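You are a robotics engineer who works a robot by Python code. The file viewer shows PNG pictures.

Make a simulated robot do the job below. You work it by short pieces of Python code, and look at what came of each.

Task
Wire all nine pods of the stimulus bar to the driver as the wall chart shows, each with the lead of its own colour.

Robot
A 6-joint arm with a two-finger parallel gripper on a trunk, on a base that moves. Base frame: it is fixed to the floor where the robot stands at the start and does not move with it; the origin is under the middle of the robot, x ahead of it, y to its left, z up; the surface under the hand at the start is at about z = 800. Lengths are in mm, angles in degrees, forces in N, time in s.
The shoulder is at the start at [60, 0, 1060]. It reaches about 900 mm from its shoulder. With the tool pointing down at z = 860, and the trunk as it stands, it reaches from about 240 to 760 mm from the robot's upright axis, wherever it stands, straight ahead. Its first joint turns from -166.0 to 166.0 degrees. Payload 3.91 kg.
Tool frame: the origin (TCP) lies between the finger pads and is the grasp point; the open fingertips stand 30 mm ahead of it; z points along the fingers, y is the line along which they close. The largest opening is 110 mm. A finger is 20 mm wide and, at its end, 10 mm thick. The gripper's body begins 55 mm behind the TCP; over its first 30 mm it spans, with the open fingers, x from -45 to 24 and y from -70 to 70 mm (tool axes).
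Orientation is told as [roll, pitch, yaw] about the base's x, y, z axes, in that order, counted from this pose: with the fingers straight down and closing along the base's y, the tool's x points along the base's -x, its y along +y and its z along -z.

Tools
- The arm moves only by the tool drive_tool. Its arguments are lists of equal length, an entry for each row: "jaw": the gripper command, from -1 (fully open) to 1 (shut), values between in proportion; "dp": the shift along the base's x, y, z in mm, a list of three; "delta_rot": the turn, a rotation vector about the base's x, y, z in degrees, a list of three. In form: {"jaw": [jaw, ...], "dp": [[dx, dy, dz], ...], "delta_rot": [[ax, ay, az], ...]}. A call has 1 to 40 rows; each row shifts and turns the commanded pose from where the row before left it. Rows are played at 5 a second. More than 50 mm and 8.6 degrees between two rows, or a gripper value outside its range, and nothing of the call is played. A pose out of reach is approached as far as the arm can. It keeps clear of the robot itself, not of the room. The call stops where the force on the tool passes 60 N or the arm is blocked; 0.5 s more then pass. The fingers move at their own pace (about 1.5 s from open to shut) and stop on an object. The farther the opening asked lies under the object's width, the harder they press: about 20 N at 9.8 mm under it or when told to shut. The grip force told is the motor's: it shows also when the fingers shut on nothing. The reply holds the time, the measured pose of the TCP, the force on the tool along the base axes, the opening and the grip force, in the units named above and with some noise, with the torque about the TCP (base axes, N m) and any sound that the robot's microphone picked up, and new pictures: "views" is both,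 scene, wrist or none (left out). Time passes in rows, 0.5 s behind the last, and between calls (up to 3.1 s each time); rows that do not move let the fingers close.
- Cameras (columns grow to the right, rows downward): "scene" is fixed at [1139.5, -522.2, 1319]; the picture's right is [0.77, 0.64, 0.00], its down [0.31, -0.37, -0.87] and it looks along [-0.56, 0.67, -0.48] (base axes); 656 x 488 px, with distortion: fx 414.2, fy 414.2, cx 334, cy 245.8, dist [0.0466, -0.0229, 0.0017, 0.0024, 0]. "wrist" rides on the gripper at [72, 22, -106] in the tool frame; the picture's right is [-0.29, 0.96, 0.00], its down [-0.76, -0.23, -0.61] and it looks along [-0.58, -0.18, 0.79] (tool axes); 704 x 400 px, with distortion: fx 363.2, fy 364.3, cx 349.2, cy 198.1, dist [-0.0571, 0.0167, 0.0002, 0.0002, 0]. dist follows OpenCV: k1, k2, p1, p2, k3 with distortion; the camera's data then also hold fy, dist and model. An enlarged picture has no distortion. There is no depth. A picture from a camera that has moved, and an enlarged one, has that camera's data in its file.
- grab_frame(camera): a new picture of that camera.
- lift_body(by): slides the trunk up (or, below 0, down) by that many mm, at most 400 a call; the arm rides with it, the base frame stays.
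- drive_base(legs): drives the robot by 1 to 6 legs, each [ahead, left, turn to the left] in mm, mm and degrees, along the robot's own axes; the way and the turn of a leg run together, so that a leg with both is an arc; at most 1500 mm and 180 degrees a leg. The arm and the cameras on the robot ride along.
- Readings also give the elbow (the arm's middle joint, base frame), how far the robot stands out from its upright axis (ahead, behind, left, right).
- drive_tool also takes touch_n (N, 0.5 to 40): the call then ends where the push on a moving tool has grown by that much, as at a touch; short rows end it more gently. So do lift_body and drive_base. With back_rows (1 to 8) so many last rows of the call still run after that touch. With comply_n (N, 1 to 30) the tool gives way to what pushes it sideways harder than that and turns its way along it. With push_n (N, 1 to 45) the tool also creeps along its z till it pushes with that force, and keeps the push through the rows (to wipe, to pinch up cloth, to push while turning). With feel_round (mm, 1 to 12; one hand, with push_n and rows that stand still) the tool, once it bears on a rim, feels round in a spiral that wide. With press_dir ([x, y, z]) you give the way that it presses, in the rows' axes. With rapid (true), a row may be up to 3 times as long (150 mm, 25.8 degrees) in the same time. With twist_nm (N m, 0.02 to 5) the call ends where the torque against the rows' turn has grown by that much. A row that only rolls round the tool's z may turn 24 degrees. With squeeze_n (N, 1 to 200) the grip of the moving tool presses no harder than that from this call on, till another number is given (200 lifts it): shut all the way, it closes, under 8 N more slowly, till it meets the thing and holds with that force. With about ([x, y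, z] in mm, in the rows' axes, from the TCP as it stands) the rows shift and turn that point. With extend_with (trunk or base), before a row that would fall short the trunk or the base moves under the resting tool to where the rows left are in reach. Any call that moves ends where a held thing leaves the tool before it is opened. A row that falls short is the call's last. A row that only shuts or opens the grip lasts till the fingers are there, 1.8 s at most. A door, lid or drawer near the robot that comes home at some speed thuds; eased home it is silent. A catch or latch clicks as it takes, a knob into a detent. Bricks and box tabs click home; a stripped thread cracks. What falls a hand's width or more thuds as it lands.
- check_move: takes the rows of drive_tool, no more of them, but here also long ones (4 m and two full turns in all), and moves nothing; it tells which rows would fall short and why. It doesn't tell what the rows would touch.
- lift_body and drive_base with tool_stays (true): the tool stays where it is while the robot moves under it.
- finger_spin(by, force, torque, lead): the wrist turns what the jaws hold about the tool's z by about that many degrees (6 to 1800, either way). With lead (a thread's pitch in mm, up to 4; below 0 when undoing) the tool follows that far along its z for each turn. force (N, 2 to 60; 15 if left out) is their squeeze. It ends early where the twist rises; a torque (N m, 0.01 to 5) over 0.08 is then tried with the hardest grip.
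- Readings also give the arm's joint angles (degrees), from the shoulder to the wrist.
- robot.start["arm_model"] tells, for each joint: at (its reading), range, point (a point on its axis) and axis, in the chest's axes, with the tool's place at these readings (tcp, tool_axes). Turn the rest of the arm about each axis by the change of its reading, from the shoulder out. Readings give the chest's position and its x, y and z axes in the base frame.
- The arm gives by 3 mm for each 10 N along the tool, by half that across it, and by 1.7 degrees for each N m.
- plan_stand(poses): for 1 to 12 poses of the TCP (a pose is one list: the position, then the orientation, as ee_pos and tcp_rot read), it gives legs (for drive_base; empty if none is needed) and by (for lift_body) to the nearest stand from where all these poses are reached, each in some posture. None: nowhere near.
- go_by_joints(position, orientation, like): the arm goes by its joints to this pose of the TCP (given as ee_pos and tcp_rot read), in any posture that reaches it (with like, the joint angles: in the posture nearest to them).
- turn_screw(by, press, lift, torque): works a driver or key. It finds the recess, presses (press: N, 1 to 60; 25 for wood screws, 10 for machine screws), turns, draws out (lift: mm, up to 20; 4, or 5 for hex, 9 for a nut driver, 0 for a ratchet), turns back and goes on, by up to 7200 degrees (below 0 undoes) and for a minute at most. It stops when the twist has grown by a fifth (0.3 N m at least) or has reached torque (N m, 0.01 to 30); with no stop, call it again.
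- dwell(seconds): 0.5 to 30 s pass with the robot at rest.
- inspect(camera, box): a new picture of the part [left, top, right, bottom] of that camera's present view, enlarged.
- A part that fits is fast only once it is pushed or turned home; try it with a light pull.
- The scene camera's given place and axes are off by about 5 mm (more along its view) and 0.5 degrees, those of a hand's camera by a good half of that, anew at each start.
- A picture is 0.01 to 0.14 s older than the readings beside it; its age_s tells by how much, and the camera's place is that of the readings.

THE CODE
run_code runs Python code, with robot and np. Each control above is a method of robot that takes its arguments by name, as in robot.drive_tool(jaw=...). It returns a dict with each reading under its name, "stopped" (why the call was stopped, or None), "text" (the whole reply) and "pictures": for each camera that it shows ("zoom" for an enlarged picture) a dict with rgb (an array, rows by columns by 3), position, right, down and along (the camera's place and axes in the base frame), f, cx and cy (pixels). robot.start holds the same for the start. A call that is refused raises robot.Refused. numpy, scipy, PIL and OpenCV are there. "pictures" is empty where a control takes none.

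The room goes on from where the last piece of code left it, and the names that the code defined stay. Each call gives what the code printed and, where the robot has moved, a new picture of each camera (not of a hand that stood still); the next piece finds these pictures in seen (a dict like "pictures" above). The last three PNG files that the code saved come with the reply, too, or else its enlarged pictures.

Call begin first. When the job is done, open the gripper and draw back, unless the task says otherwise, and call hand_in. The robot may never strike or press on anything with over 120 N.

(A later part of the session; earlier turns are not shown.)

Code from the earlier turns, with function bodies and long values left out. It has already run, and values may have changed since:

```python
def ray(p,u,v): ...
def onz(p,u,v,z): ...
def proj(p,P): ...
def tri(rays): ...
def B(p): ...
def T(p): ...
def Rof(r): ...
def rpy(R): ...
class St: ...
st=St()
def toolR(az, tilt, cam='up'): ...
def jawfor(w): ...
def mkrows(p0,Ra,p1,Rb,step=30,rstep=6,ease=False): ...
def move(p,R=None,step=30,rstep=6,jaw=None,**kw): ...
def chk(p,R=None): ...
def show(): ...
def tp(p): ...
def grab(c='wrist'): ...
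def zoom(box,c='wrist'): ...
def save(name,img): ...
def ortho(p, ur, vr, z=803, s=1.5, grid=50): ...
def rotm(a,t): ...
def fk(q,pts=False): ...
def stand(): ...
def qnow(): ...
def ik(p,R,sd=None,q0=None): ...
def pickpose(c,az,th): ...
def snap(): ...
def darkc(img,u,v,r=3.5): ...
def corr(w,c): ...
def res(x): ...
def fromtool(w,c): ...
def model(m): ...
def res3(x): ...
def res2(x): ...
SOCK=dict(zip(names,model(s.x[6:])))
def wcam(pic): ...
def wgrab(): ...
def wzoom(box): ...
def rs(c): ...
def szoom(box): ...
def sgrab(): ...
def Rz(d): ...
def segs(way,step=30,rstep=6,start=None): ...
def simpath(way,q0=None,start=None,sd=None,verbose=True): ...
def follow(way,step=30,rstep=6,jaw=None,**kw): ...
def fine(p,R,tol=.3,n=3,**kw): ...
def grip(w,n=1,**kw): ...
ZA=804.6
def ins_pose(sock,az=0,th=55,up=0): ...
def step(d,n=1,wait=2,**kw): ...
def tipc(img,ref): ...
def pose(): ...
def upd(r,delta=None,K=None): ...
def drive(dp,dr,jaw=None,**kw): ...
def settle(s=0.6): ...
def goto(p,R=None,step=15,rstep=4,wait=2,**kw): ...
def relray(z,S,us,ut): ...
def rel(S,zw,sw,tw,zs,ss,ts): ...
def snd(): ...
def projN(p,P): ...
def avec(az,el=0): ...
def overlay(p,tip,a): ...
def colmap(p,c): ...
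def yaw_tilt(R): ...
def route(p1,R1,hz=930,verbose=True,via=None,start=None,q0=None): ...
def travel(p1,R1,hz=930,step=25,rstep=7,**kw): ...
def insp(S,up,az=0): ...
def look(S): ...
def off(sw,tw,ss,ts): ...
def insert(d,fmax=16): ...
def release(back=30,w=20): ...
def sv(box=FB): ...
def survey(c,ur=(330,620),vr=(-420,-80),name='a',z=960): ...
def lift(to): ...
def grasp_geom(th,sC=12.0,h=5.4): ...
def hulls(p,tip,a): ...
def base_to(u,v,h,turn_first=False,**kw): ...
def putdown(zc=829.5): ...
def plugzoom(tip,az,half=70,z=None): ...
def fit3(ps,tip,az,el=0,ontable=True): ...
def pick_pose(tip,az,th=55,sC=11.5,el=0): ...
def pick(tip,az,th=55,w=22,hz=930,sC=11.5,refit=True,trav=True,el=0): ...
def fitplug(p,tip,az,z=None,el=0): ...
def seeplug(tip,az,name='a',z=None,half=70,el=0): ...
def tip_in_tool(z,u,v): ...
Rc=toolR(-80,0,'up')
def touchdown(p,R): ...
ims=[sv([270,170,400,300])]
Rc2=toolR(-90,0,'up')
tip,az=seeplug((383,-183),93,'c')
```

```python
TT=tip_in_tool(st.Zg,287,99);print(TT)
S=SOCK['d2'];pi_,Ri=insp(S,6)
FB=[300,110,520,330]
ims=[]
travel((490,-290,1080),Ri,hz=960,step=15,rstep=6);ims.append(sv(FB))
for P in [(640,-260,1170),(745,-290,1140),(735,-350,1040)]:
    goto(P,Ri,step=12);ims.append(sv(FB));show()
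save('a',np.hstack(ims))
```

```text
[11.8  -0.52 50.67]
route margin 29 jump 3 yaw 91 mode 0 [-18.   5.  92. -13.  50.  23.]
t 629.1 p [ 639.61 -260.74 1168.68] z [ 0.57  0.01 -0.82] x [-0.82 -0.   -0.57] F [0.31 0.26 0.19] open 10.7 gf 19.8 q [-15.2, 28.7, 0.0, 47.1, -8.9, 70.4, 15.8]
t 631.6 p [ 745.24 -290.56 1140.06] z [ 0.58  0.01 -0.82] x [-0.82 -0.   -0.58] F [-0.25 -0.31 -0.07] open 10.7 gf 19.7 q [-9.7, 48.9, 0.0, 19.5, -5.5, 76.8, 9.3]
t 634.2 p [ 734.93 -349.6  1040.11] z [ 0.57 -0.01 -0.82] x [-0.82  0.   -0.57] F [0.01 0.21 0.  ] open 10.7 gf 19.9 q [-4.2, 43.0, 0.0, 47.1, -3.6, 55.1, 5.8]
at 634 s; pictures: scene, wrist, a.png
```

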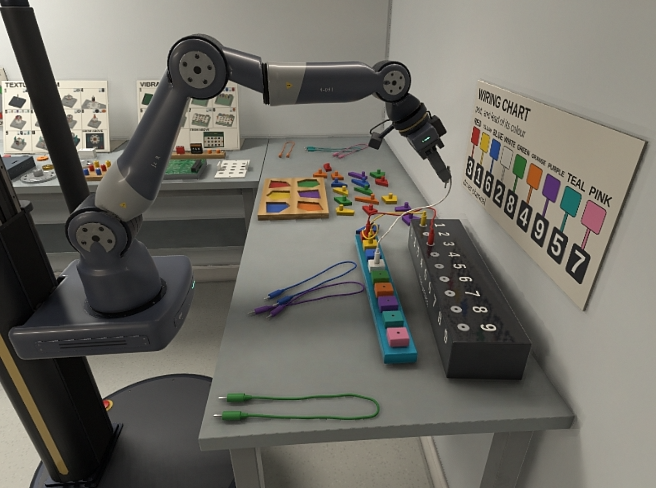

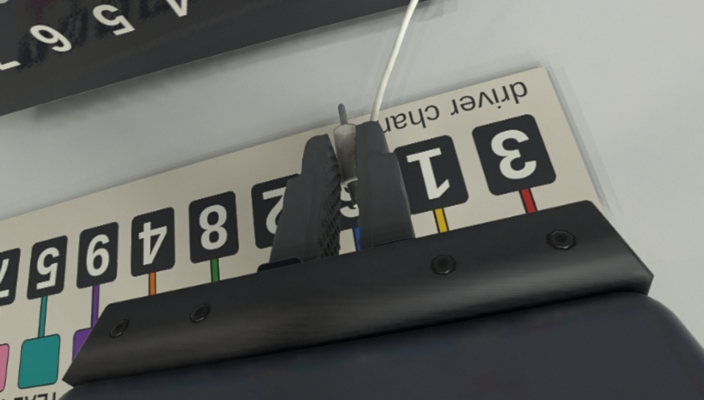

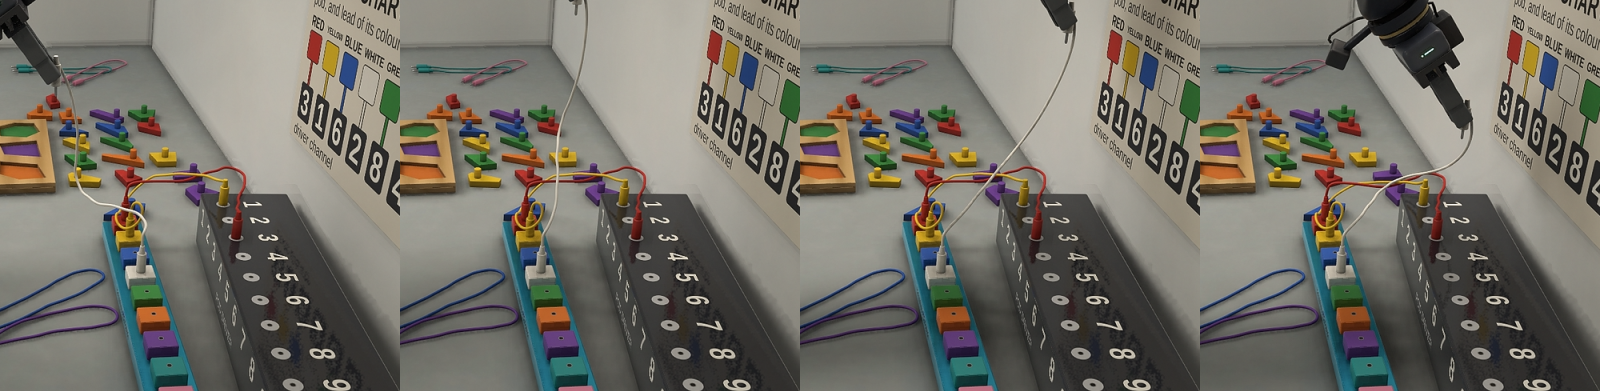

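```python
goto(pi_+[-15,0,50],Ri,step=10,wait=0);goto(pi_+[-8,0,8],Ri,step=6,wait=0);goto(pi_,Ri,step=3);show()
save('a',szoom([335,165,475,275])['rgb']);look(S)
```

```text
t 639.4 p [ 708.93 -346.17  932.52] z [ 0.57 -0.   -0.82] x [-0.82  0.01 -0.57] F [-0.13 -0.01 -0.24] open 10.7 gf 19.8 q [-4.6, 43.0, 0.0, 65.6, -4.8, 36.6, 8.1]
wrist sock [181.39 184.5 ] tip [193.51 249.43] scene sock [617.76 254.68] tip [620.21 199.25]
at 639 s; pictures: scene, wrist, a.png, b.png
```

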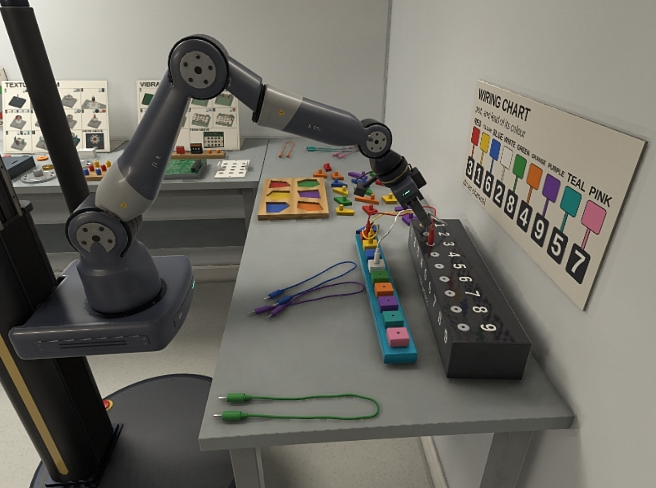

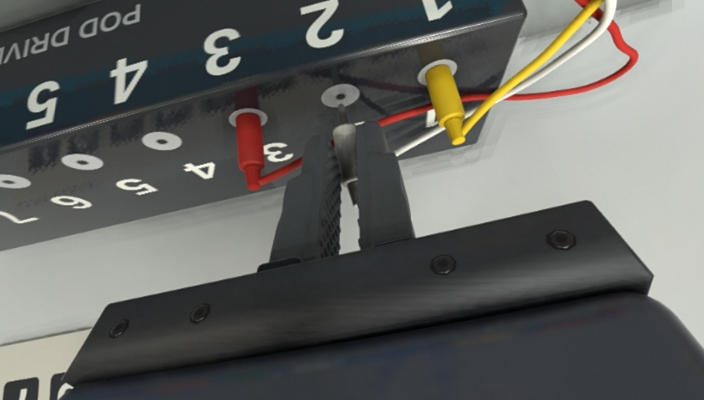

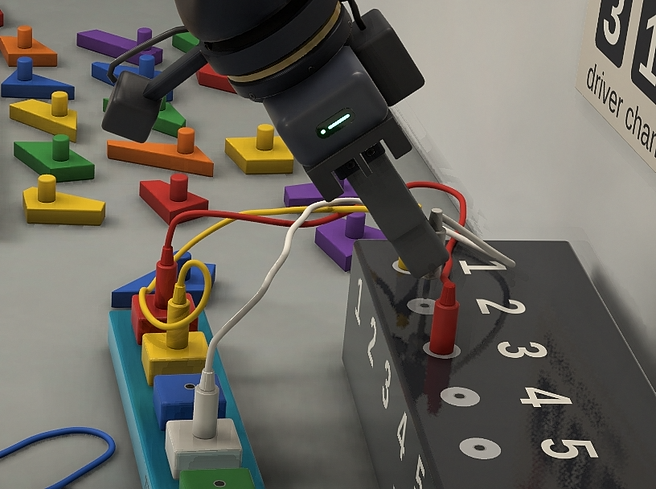

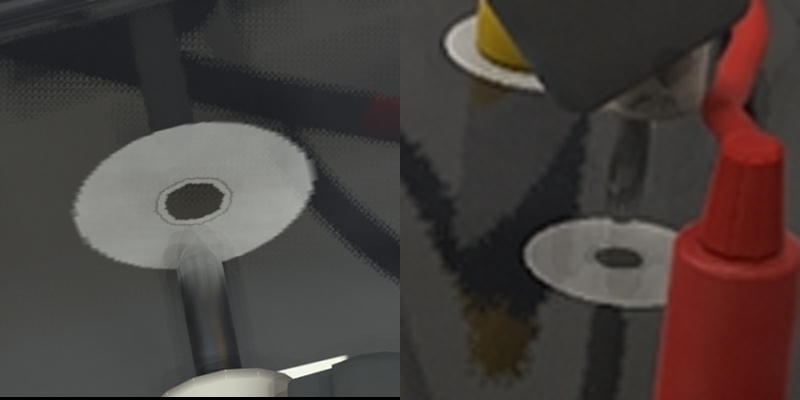

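```python
d=off((194,201),(193,245),(618,257),(621,222))
ok=insert(d)
if ok:
    release();goto(pose()[0]+[-70,-40,90],step=12);show()
    save('b',szoom([335,165,475,275])['rgb'])
```

```text
offset [-0.37 -0.62  4.04] miss 0.10
-0.0:-0,0,0.2 | 1.4:-0,-0,-0.1 | 3.0:-2,-1,1.6 | 4.3:-3,-1,2.7 | 5.0:-2,1,4.1 | 6.3:-2,0,3.0 | 7.3:-1,-0,3.1 | 8.6:-2,-1,5.2 | 9.6:-2,1,6.4 | 10.1:-3,1,7.5 | 10.7:-2,1,8.3 | 11.3:-1,0,10.1 | 12.6:-1,0,8.4 | 14.0:-1,1,8.5*['heard: snap'] | 14.9:-3,1,11.5 | 15.6:-2,0,13.1 | 16.2:-2,0,16.2
snap True
t 663.0 p [ 606.09 -386.58 1022.77] z [ 0.57 -0.   -0.82] x [-0.82  0.   -0.57] F [0.1  0.38 0.15] open 19.8 gf 0.0 q [-0.4, 22.6, 0.0, 80.9, -0.6, 41.6, 1.2]
at 663 s; pictures: scene, wrist, b.png
```

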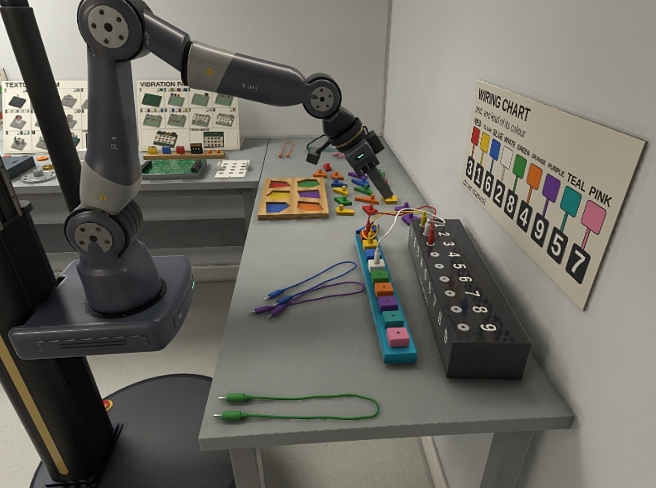

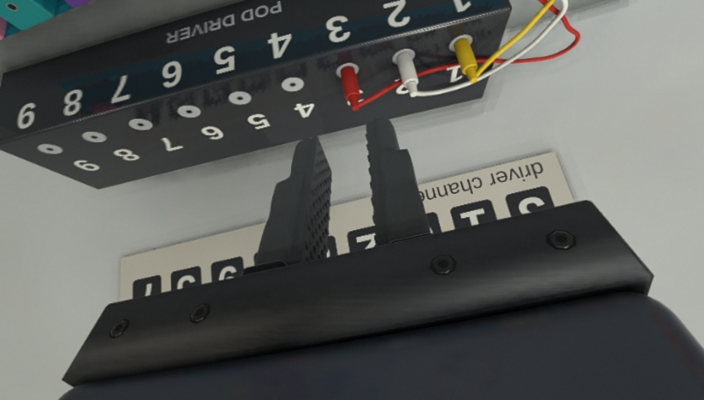

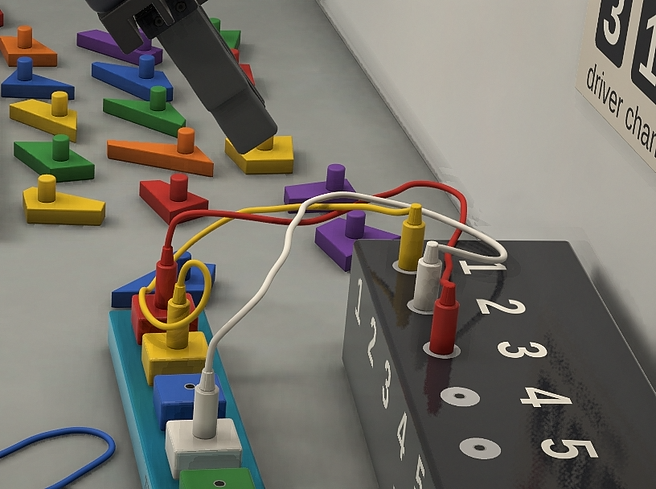

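```python
travel((400,-250,1040),toolR(0,0,'down'),hz=1030)
travel((110,30,930),toolR(35,10,'down'),hz=1040,via=(330,-20,1040));settle();show()
W=wgrab();save('a',ortho(W,(0,700),(-300,700),z=0,s=.8,grid=100))
for sd in [(20,-10,45,1148),(70,-10,45,1148),(100,0,60,1148),(100,0,60,1100)]:
    for th in (45,50,55):
        print(sd,th,'orange',*ik(*pick_pose((360,505,ZA),-92,th),sd))
```

```text
route margin 32 jump 2 yaw 0 mode 0 [-22.  11.  86.  -0.  83.  22.]
route margin 32 jump 3 yaw 35 mode 0 [-87.  22.  93.  -9.  59.  56.]
t 675.4 p [109.95  29.59 930.12] z [ 0.14  0.1  -0.98] x [-0.81 -0.57 -0.17] F [-0.1  -0.33  0.06] open 19.8 gf 0.0 q [-86.3, 21.8, 0.0, 92.9, -8.9, 59.4, 55.7]
(20, -10, 45, 1148) 45 orange [-20.4  125.25 -21.54 -32.98 135.5  -41.67] -99
(20, -10, 45, 1148) 50 orange [-21.09 129.24 -24.66 -25.59 142.26 -34.86] -99
(20, -10, 45, 1148) 55 orange [-21.1  142.74 -22.29 -40.95 141.45 -50.16] -99
(70, -10, 45, 1148) 45 orange [-24.09 105.37   0.    -6.27 117.27  -8.82] -99
(70, -10, 45, 1148) 50 orange [-24.49 108.32   0.    -2.43 119.2   -7.77] -99
(70, -10, 45, 1148) 55 orange [-25.08 110.     4.48  -3.65 118.1   -7.56] -99
(100, 0, 60, 1148) 45 orange [ -9.82 107.86  -7.68 -14.66 122.49 -20.93] -99
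(100, 0, 60, 1148) 50 orange [-10.19 118.84 -10.   -18.06 133.2  -24.65] -99
(100, 0, 60, 1148) 55 orange [-10.58 109.31   0.    -4.2  123.25  -8.66] -99
(100, 0, 60, 1100) 45 orange [ -9.82  98.47   4.44 -14.75 119.83 -20.52] -4.827368694089756
(100, 0, 60, 1100) 50 orange [-10.22  98.48   0.   -12.38 123.28 -16.13] -99
(100, 0, 60, 1100) 55 orange [-10.58 103.56   0.    -5.94 128.73 -11.08] -99
at 675 s; pictures: scene, wrist, a.png
```

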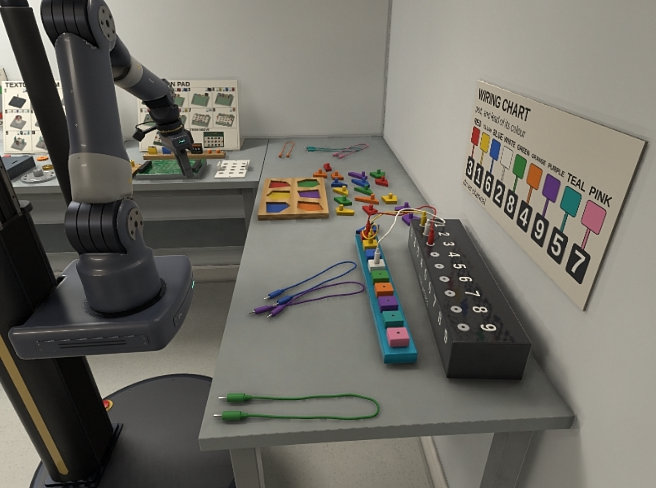

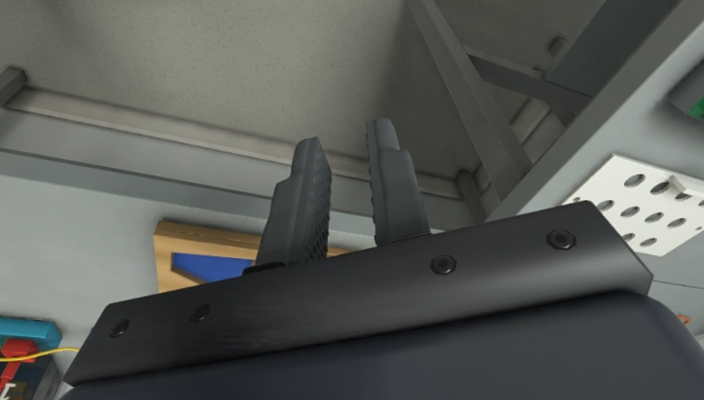

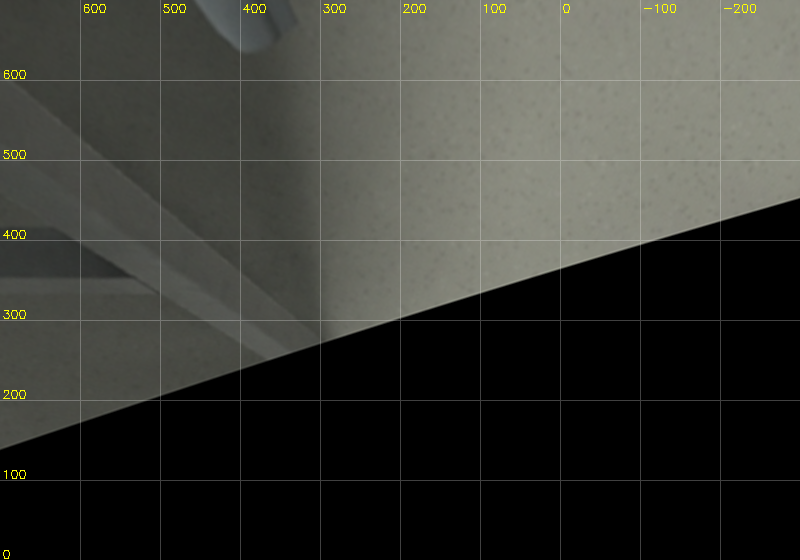

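```python
travel((430,-390,1030),toolR(0,0,'down'),hz=1030,via=(330,-20,1040))
lift(1100);base_to(70,-15,45)
travel((365,560,960),toolR(88,0,'down'),hz=1000);settle();show()
W=wgrab();save('a',ortho(W,(290,600),(400,780),z=ZA,s=2))
tip,az=seeplug((360,505),-92,'b')
```

```text
route margin 33 jump 3 yaw -35 mode 0 [-0. 12. 86. -0. 82. -0.]
base None [  67.65  -16.43   44.6  1099.2 ] []
route margin 33 jump 3 yaw 44 mode 0 [-20.  58.  54.  -0.  68. -23.]
t 698.4 p [365.28 559.72 959.91] z [-0.  0. -1.] x [-0.04 -1.   -0.  ] F [-0.02 -0.01 -0.28] open 19.8 gf 0.1 q [-19.9, 57.6, 0.0, 54.4, 0.1, 67.9, -23.5]
plug [356.   500.14 804.6 ] az -96.1 score 0.98
at 698 s; pictures: scene, wrist, a.png, b.png
```

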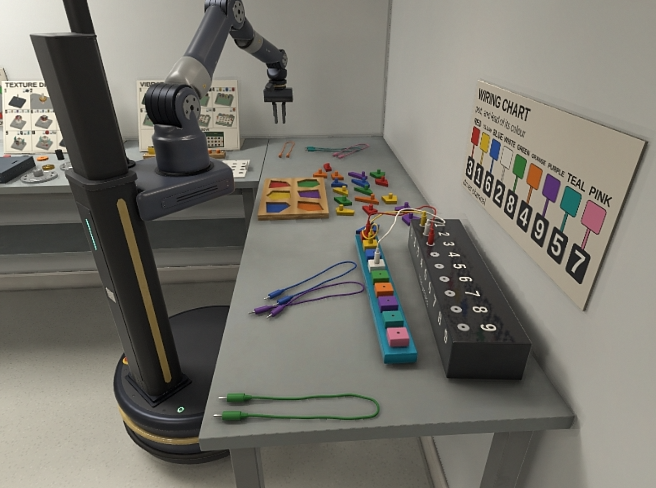

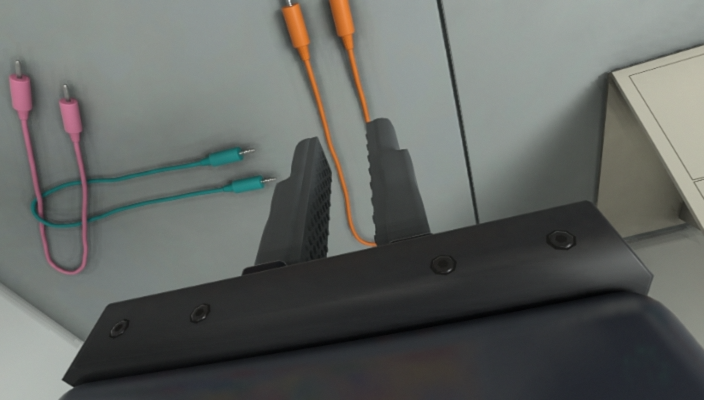

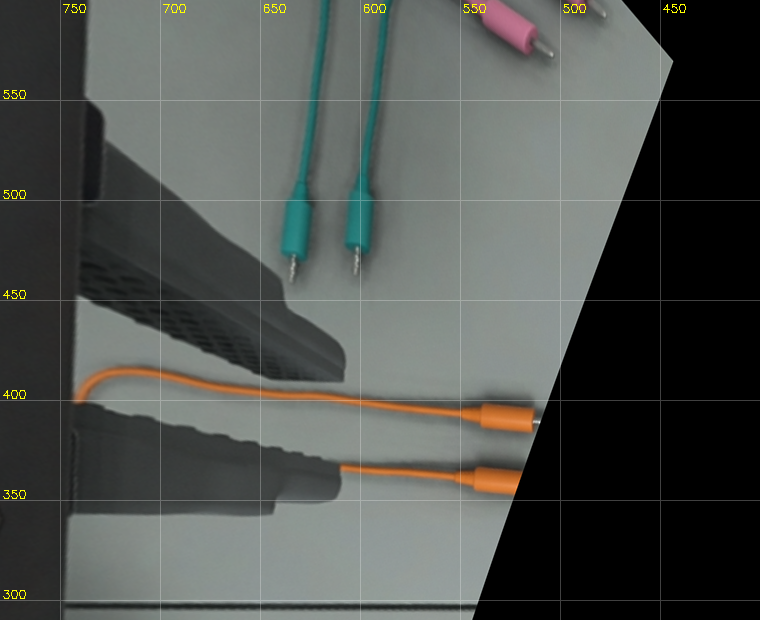

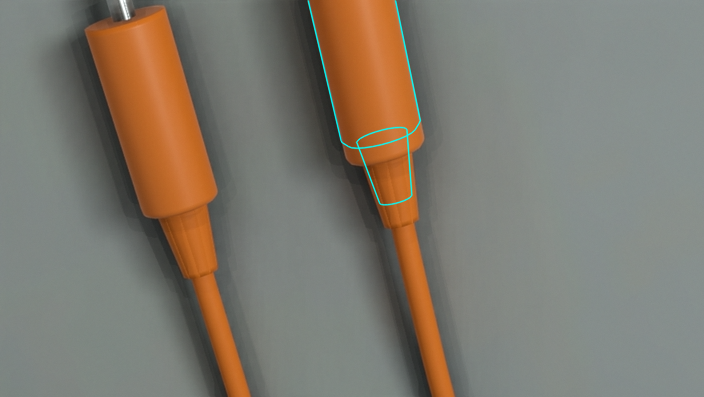

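```python
pick((356.4,503.5),-95,th=0,sC=5,hz=920)
lift(1148)
Rc=toolR(-110,-30,'up')
way=[((380,580,1020),toolR(-100,-15,'up')),((385,540,1200),Rc),((385,510,1290),Rc),((385,490,1345),Rc)]
wayA=[((420,200,1345),toolR(-130,-30,'up')),((390,-130,1340),toolR(-150,-25,'up'))]
mm,mj,q=simpath(way+wayA)
if mm>2 and st.r['opening']>9:
    follow(way[:2],step=14);follow(way[2:],step=8);settle(1);show();save('c',szoom([230,0,400,200])['rgb'])
```

```text
route margin 47 jump 2 yaw -3 mode 0 [-19.  62.  64.  -0.  55. -21.]
plug [356.16 503.01 804.6 ] az -95.9 score 0.88
touch dz -0.0 [-0.05 -0.86  2.51] open 11.0 19.9
t 713.9 p [359.3  529.24 859.19] z [-0.  0. -1.] x [-0.1 -1.  -0. ] F [-0.    0.28 -0.3 ] open 11.0 gf 19.8 q [-19.0, 63.0, 0.0, 64.2, 0.4, 52.6, -20.9]
margin 24 maxjump 4 min|q6| 48 end [ 89.  -3.  86.  24.  91. -72.]
t 727.1 p [ 384.48  489.92 1345.43] z [ 0.17  0.47 -0.87] x [-0.29 -0.81 -0.5 ] F [-0.42 -0.08 -0.21] open 11.0 gf 19.5 q [-12.2, 21.0, 0.0, 59.6, 7.2, 70.1, -14.1]
at 728 s; pictures: scene, wrist, a.png, b.png, c.png
```

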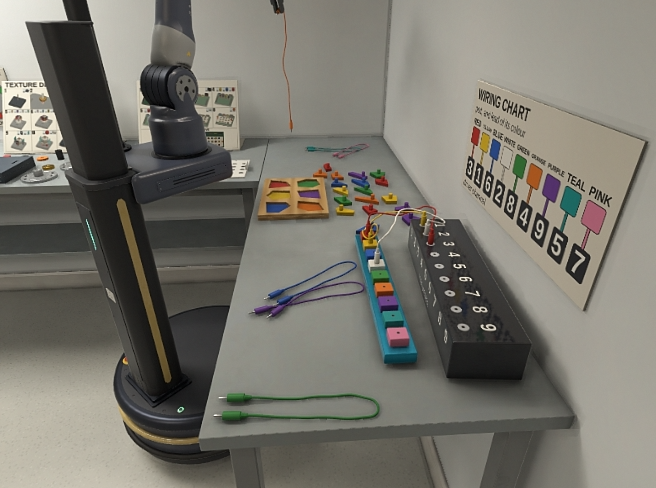

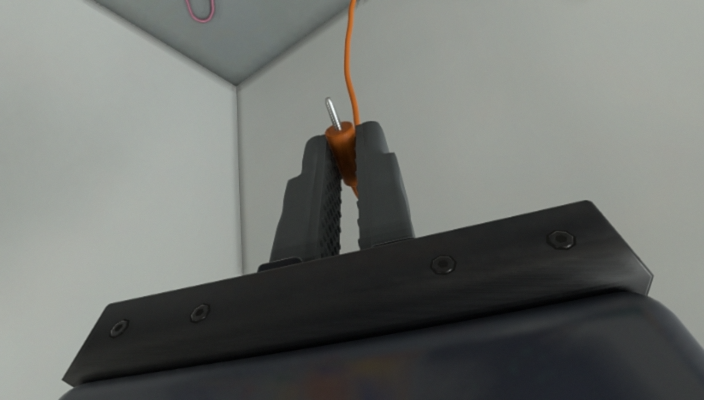

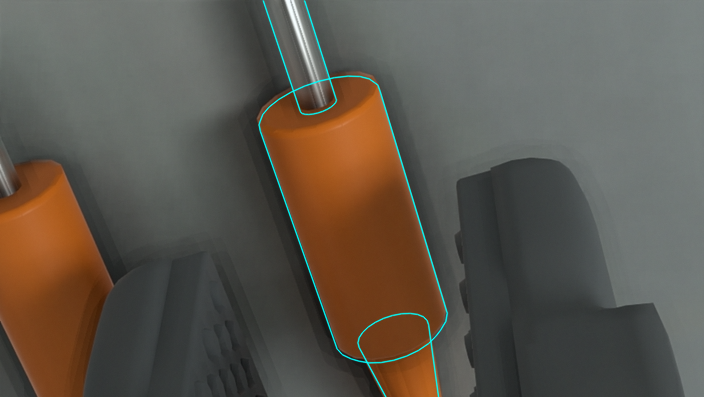

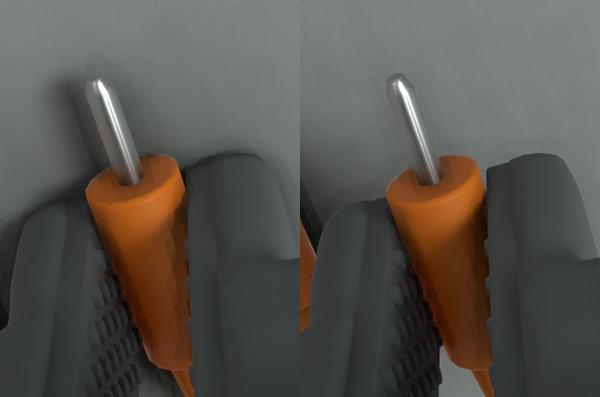

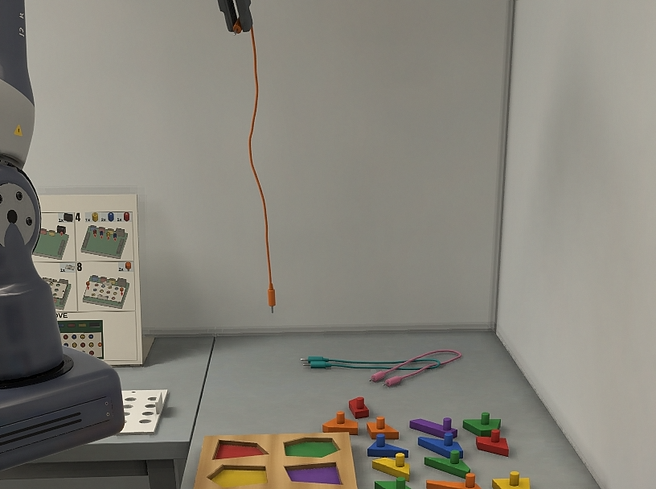

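```python
wayA=[((430,200,1345),toolR(-130,-30,'up')),((420,-150,1340),toolR(-150,-25,'up'))]
follow(wayA,step=12,rstep=3);settle(1);show()
base_to(-5,-389,0,turn_first=True,tool_stays=True)
Rl=toolR(-75,0,'up')
way=[((400,-215,1310),toolR(-110,-10,'up')),((400,-230,1300),Rl)]
simpath(way);follow(way,step=4,rstep=2);settle(4);show()
Zs=szoom([220,0,400,280]);save('a',Zs['rgb']);print(proj(Zs,(390,-190,840)),proj(Zs,(390,-190,800)))
```

```text
t 745.6 p [ 421.58 -150.78 1341.05] z [ 0.36  0.21 -0.91] x [-0.79 -0.45 -0.42] F [-0.21 -0.09 -0.56] open 11.0 gf 19.7 q [87.1, 2.6, 0.0, 79.9, 23.8, 89.7, -70.9]
base None [  -6.27 -388.47   -0.4  1146.4 ] []
margin 21 maxjump 4 min|q6| 74 end [-25.  12.  74.  -0.  94. -80.]
t 774.9 p [ 400.1  -231.09 1301.57] z [-0.  0. -1.] x [ 0.26 -0.97 -0.  ] F [-0.01 -0.   -0.2 ] open 11.0 gf 19.9 q [-24.7, 11.5, 0.0, 73.9, 0.1, 94.8, -80.7]
[277.21 390.21] [278.99 413.95]
at 775 s; pictures: scene, wrist, a.png
```

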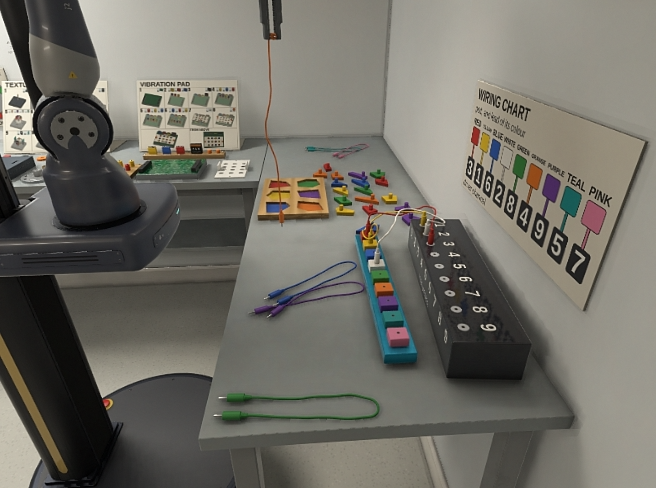

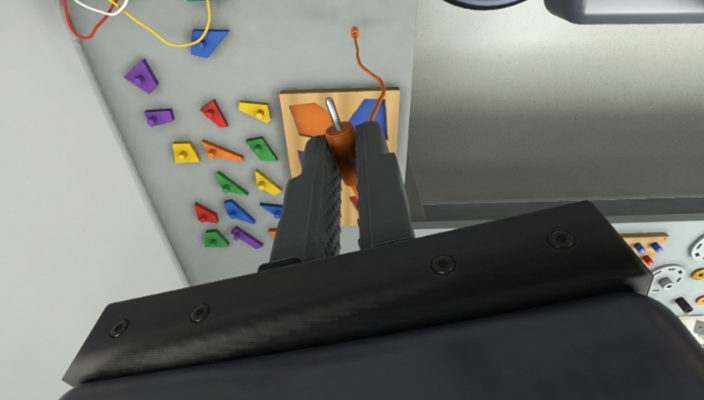

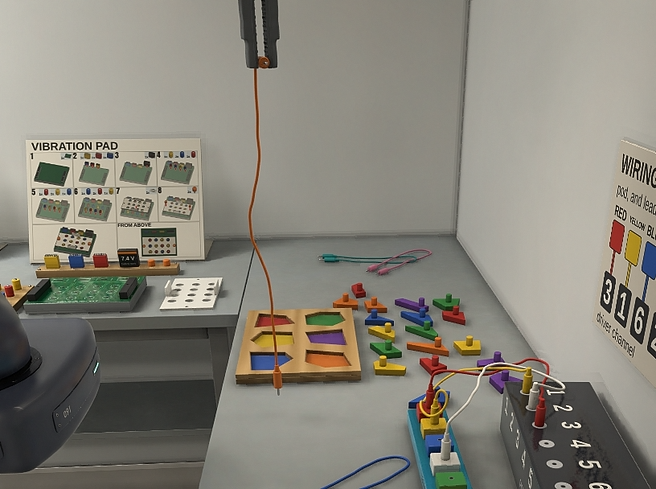

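```python
def arcway(B0,az,R,r0,r1,zend=850,n=14):
    out=[];a1=np.degrees(np.arccos((zend-800)/r1))
    for k in range(n+1):
        f=k/n;an=np.radians(5+(a1-5)*f);r_=r0+(r1-r0)*f
        out.append((np.array([B0[0],B0[1],800.])+r_*np.sin(an)*avec(az)+[0,0,r_*np.cos(an)],R))
    return out
Rl=toolR(-78,0,'up')
way=arcway((390,-190),-78,Rl,468,462)
mm,mj,q=simpath(way)
if mm>2:
    follow(way[:1],step=4);follow(way[1:5],step=8);ims=[sv([215,170,425,380])]
    follow(way[5:],step=10);settle();ims.append(sv([215,170,425,380]));show()
    putdown();pA=pose()[0]
    travel(pA+[-10,0,0]*np.array([1,1,0])+[0,0,250],toolR(0,-10,'down'),hz=950);lift(950);settle();show()
    ims.append(sv([215,190,425,400]));save('a',np.hstack(ims))
    W=wgrab();save('b',ortho(W,(350,620),(-760,-450),z=ZA,s=2))
```

```text
margin 23 maxjump 3 min|q6| 39 end [  30.   63.   78.   -0.   39. -132.]
t 795.3 p [ 485.36 -638.81  850.97] z [ 0.    0.01 -1.  ] x [ 0.22 -0.98 -0.01] F [-0.17 -0.07  0.14] open 11.0 gf 20.2 q [29.9, 63.3, 0.0, 78.0, 0.6, 38.8, -133.1]
put [ 485.71 -639.06  829.48] [0.94 0.34 1.79]
route margin 32 jump 3 yaw -102 mode 0 [ 28.  39.  67.  -5.  83. -28.]
t 813.5 p [ 474.27 -639.04  931.55] z [-0.18 -0.01 -0.98] x [-0.98 -0.    0.18] F [ 0.35 -0.23 -0.1 ] open 23.7 gf 0.0 q [28.3, 38.8, 0.0, 66.9, -5.1, 83.2, -27.8]
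at 813 s; pictures: scene, wrist, a.png, b.png
```

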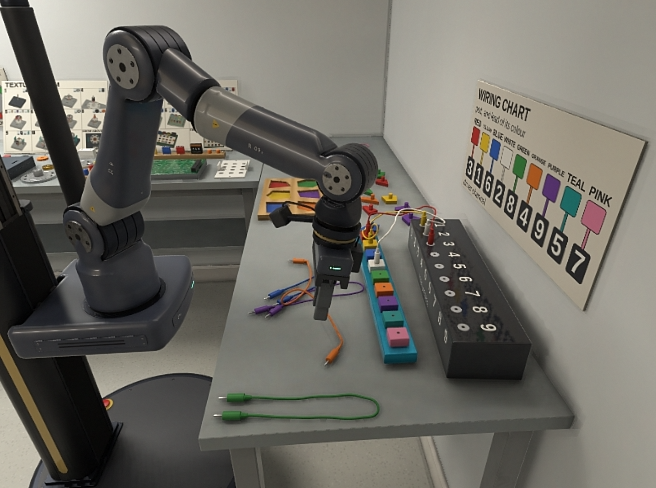

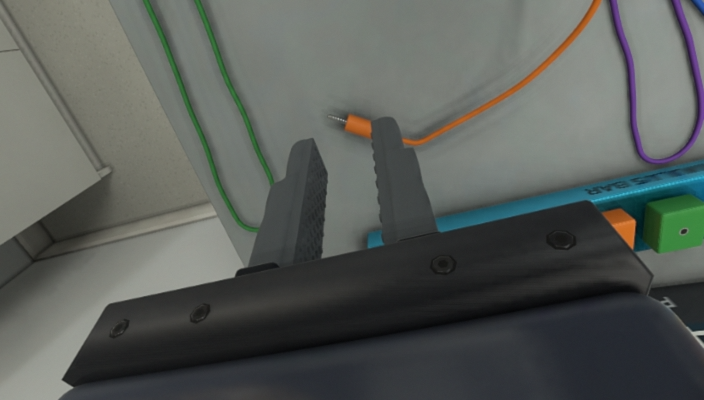

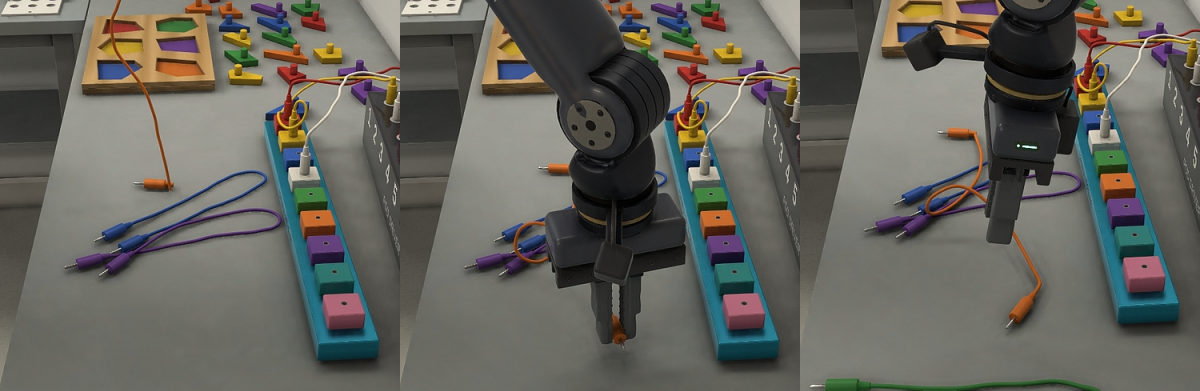

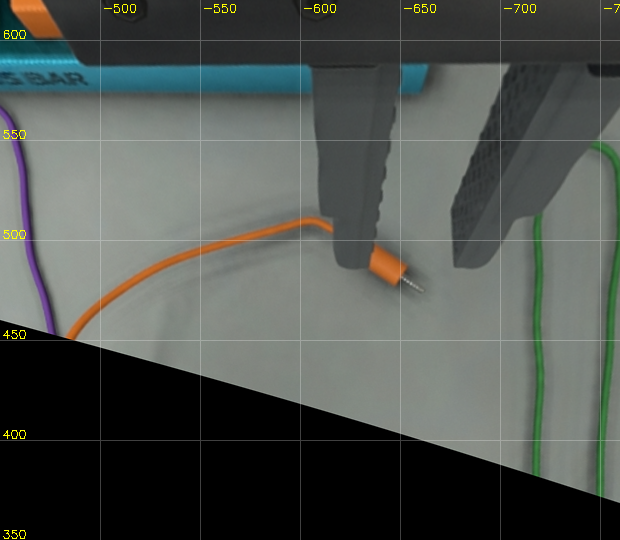

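```python
def twoview(tip,az,name='a'):
    c=np.array([tip[0],tip[1],0])-25*avec(az)
    goto((c[0]+25,c[1]-5,925),toolR(0,-10,'down'),step=15);settle();Za=plugzoom(tip,az)
    goto((c[0]+5,c[1]-5,885),toolR(0,18,'down'),step=15);settle();Zb=plugzoom(tip,az)
    t,a_,e_=fit3([Za,Zb],tip,az,el=-5,ontable=False)
    save(name,np.hstack([overlay(Z,t,avec(a_,e_))[:,100:600] for Z in (Za,Zb)]));return t,a_,e_
t,a_,e_=twoview((474,-662),-122)
```

```text
tip [ 474.93 -662.57  804.68] az -123.7 el -1.3 score 0.95
at 818 s; pictures: scene, wrist, a.png
```

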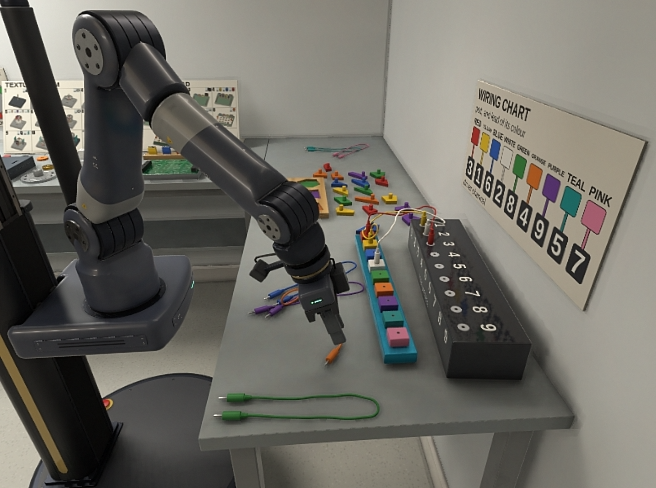

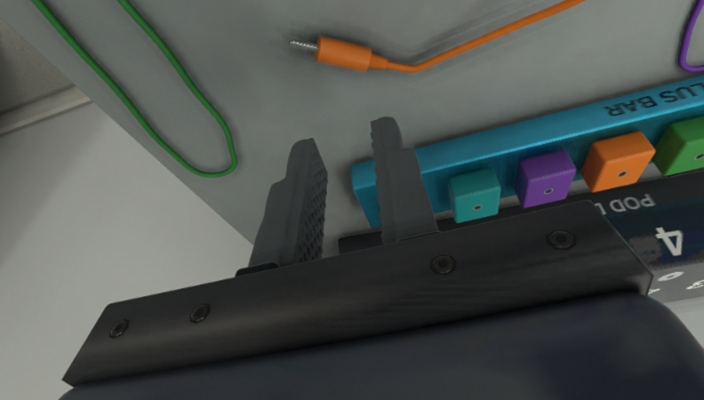

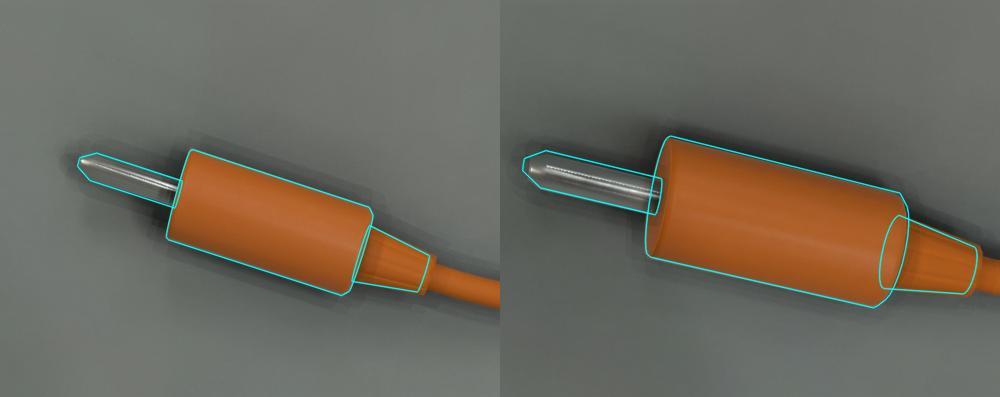

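```python
pick(t,a_,th=47,sC=9.8,hz=920)
```

```text
route margin 25 jump 3 yaw 57 mode 0 [ 11.  51.  68. -43.  85. -54.]
plug [ 474.5 -661.3  804.6] az -124.8 score 0.77
touch dz -0.0 [-0.04 -0.69  2.44] open 11.0 20.2
t 835.6 p [ 501.11 -622.18  857.19] z [-0.42 -0.6  -0.68] x [-0.39 -0.56  0.73] F [-0.22  0.49  0.1 ] open 10.9 gf 19.8 q [11.3, 52.6, 0.0, 68.4, -42.5, 84.0, -52.4]
at 836 s; pictures: scene, wrist, a.png, b.png
```

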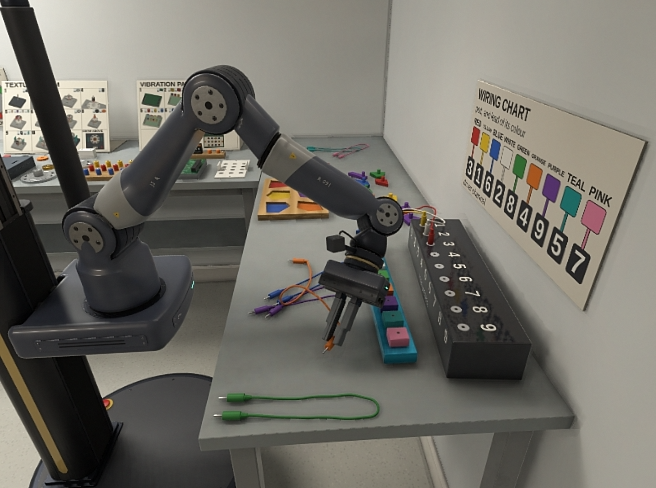

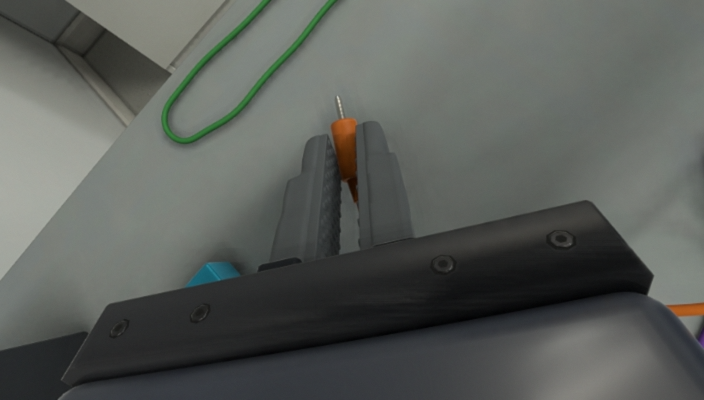

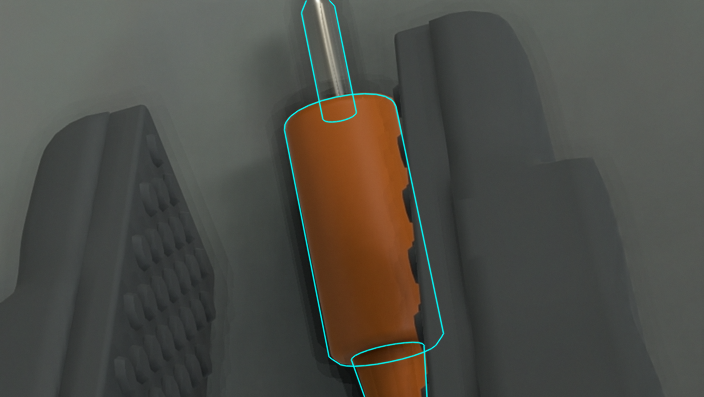

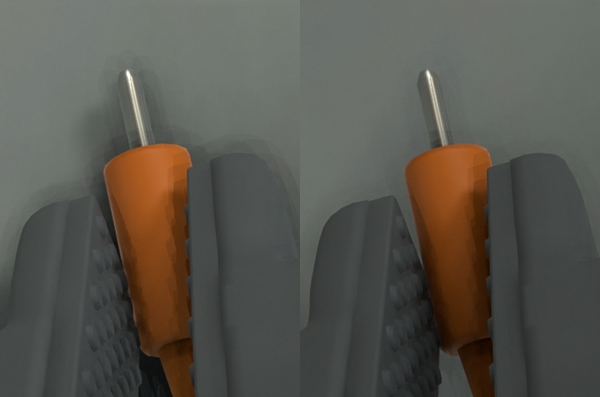

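```python
TT=tip_in_tool(st.Zg,276,70);print(TT)
S=SOCK['p6'];pi_,Ri=insp(S,6)
travel((510,-600,980),Ri,hz=930,step=12,rstep=6)
goto(pi_+[-10,-10,70],Ri,step=12,wait=0);goto(pi_+[0,0,15],Ri,step=10,wait=0);goto(pi_,Ri,step=5);show()
save('a',szoom([240,170,470,350])['rgb']);look(S)
```

```text
[16.6  -0.55 49.72]
route margin 24 jump 4 yaw -55 mode 0 [ 33.  19.  97.  43.  34. -63.]
t 849.8 p [ 583.26 -492.36  894.  ] z [ 0.68 -0.   -0.73] x [-0.73  0.   -0.68] F [-0.21 -0.58 -0.11] open 10.9 gf 20.0 q [14.4, 30.8, 0.0, 98.3, 48.5, 13.2, -58.6]
wrist sock [158.38 123.38] tip [172.72 194.63] scene sock [603.57 274.39] tip [602.84 216.69]
at 850 s; pictures: scene, wrist, a.png, b.png
```

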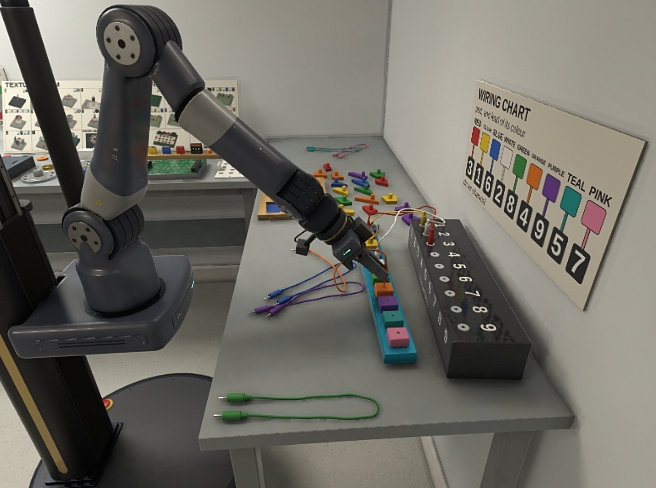

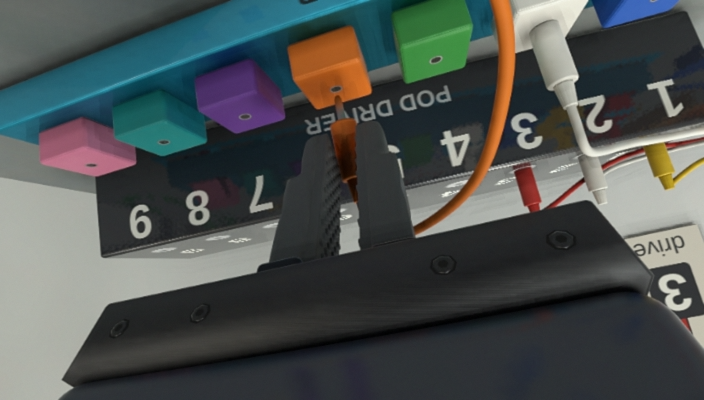

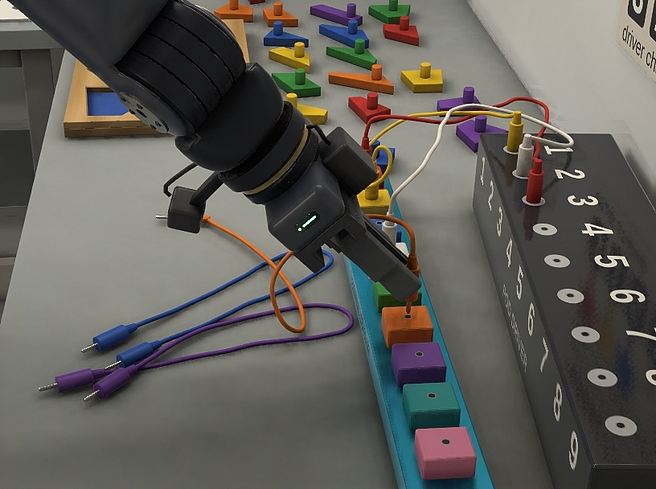

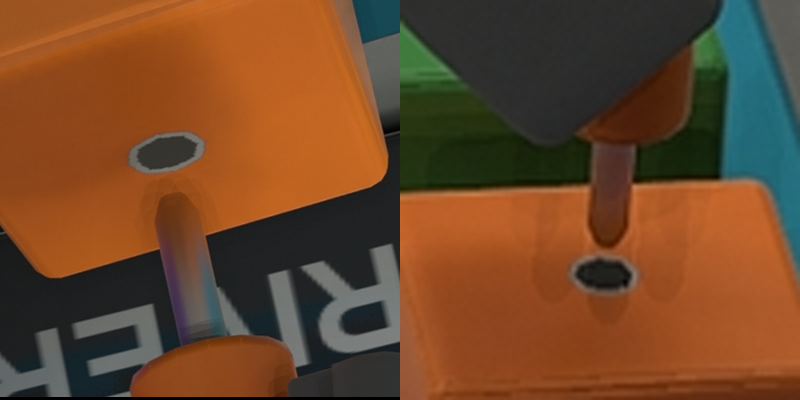

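```python
d=off((166,152),(172,193),(604,275),(607,246))
ok=insert(d)
if ok:
    release(back=20);show();goto(pose()[0]+[0,0,40],toolR(0,20,'down'),step=8,rstep=4,wait=0);survey((420,-250),ur=(330,640),vr=(-450,-100),z=990)
    save('b',szoom([250,190,450,350])['rgb'])
```

```text
offset [ 0.06 -0.24  3.18] miss 0.05
0.3:-1,0,0.3 | 1.8:-0,-0,0.1 | 3.0:-1,0,0.3 | 4.6:-2,-0,1.8 | 5.7:-2,-0,2.8 | 7.2:-1,1,2.6 | 8.8:-0,2,3.4 | 9.9:-2,0,5.0 | 10.7:-2,2,6.9 | 11.9:-3,1,9.1 | 12.5:-2,2,10.7 | 14.0:-2,1,8.0*['heard: snap'] | 15.0:-2,0,7.9 | 16.2:-2,0,10.0 | 17.2:-3,0,13.2 | 17.8:-3,1,14.7 | 18.3:-4,1,18.4
snap True
t 870.4 p [ 555.56 -491.67  884.7 ] z [ 0.68 -0.   -0.73] x [-0.73 -0.   -0.68] F [ 0.64 -0.07  0.3 ] open 20.0 gf 0.0 q [15.7, 28.7, 0.0, 104.1, 65.1, 12.1, -76.7]
route margin 28 jump 3 yaw -0 mode 0 [-15.  25.  77.   2.  87.  14.]
at 877 s; pictures: scene, wrist, a.png, b.png
```

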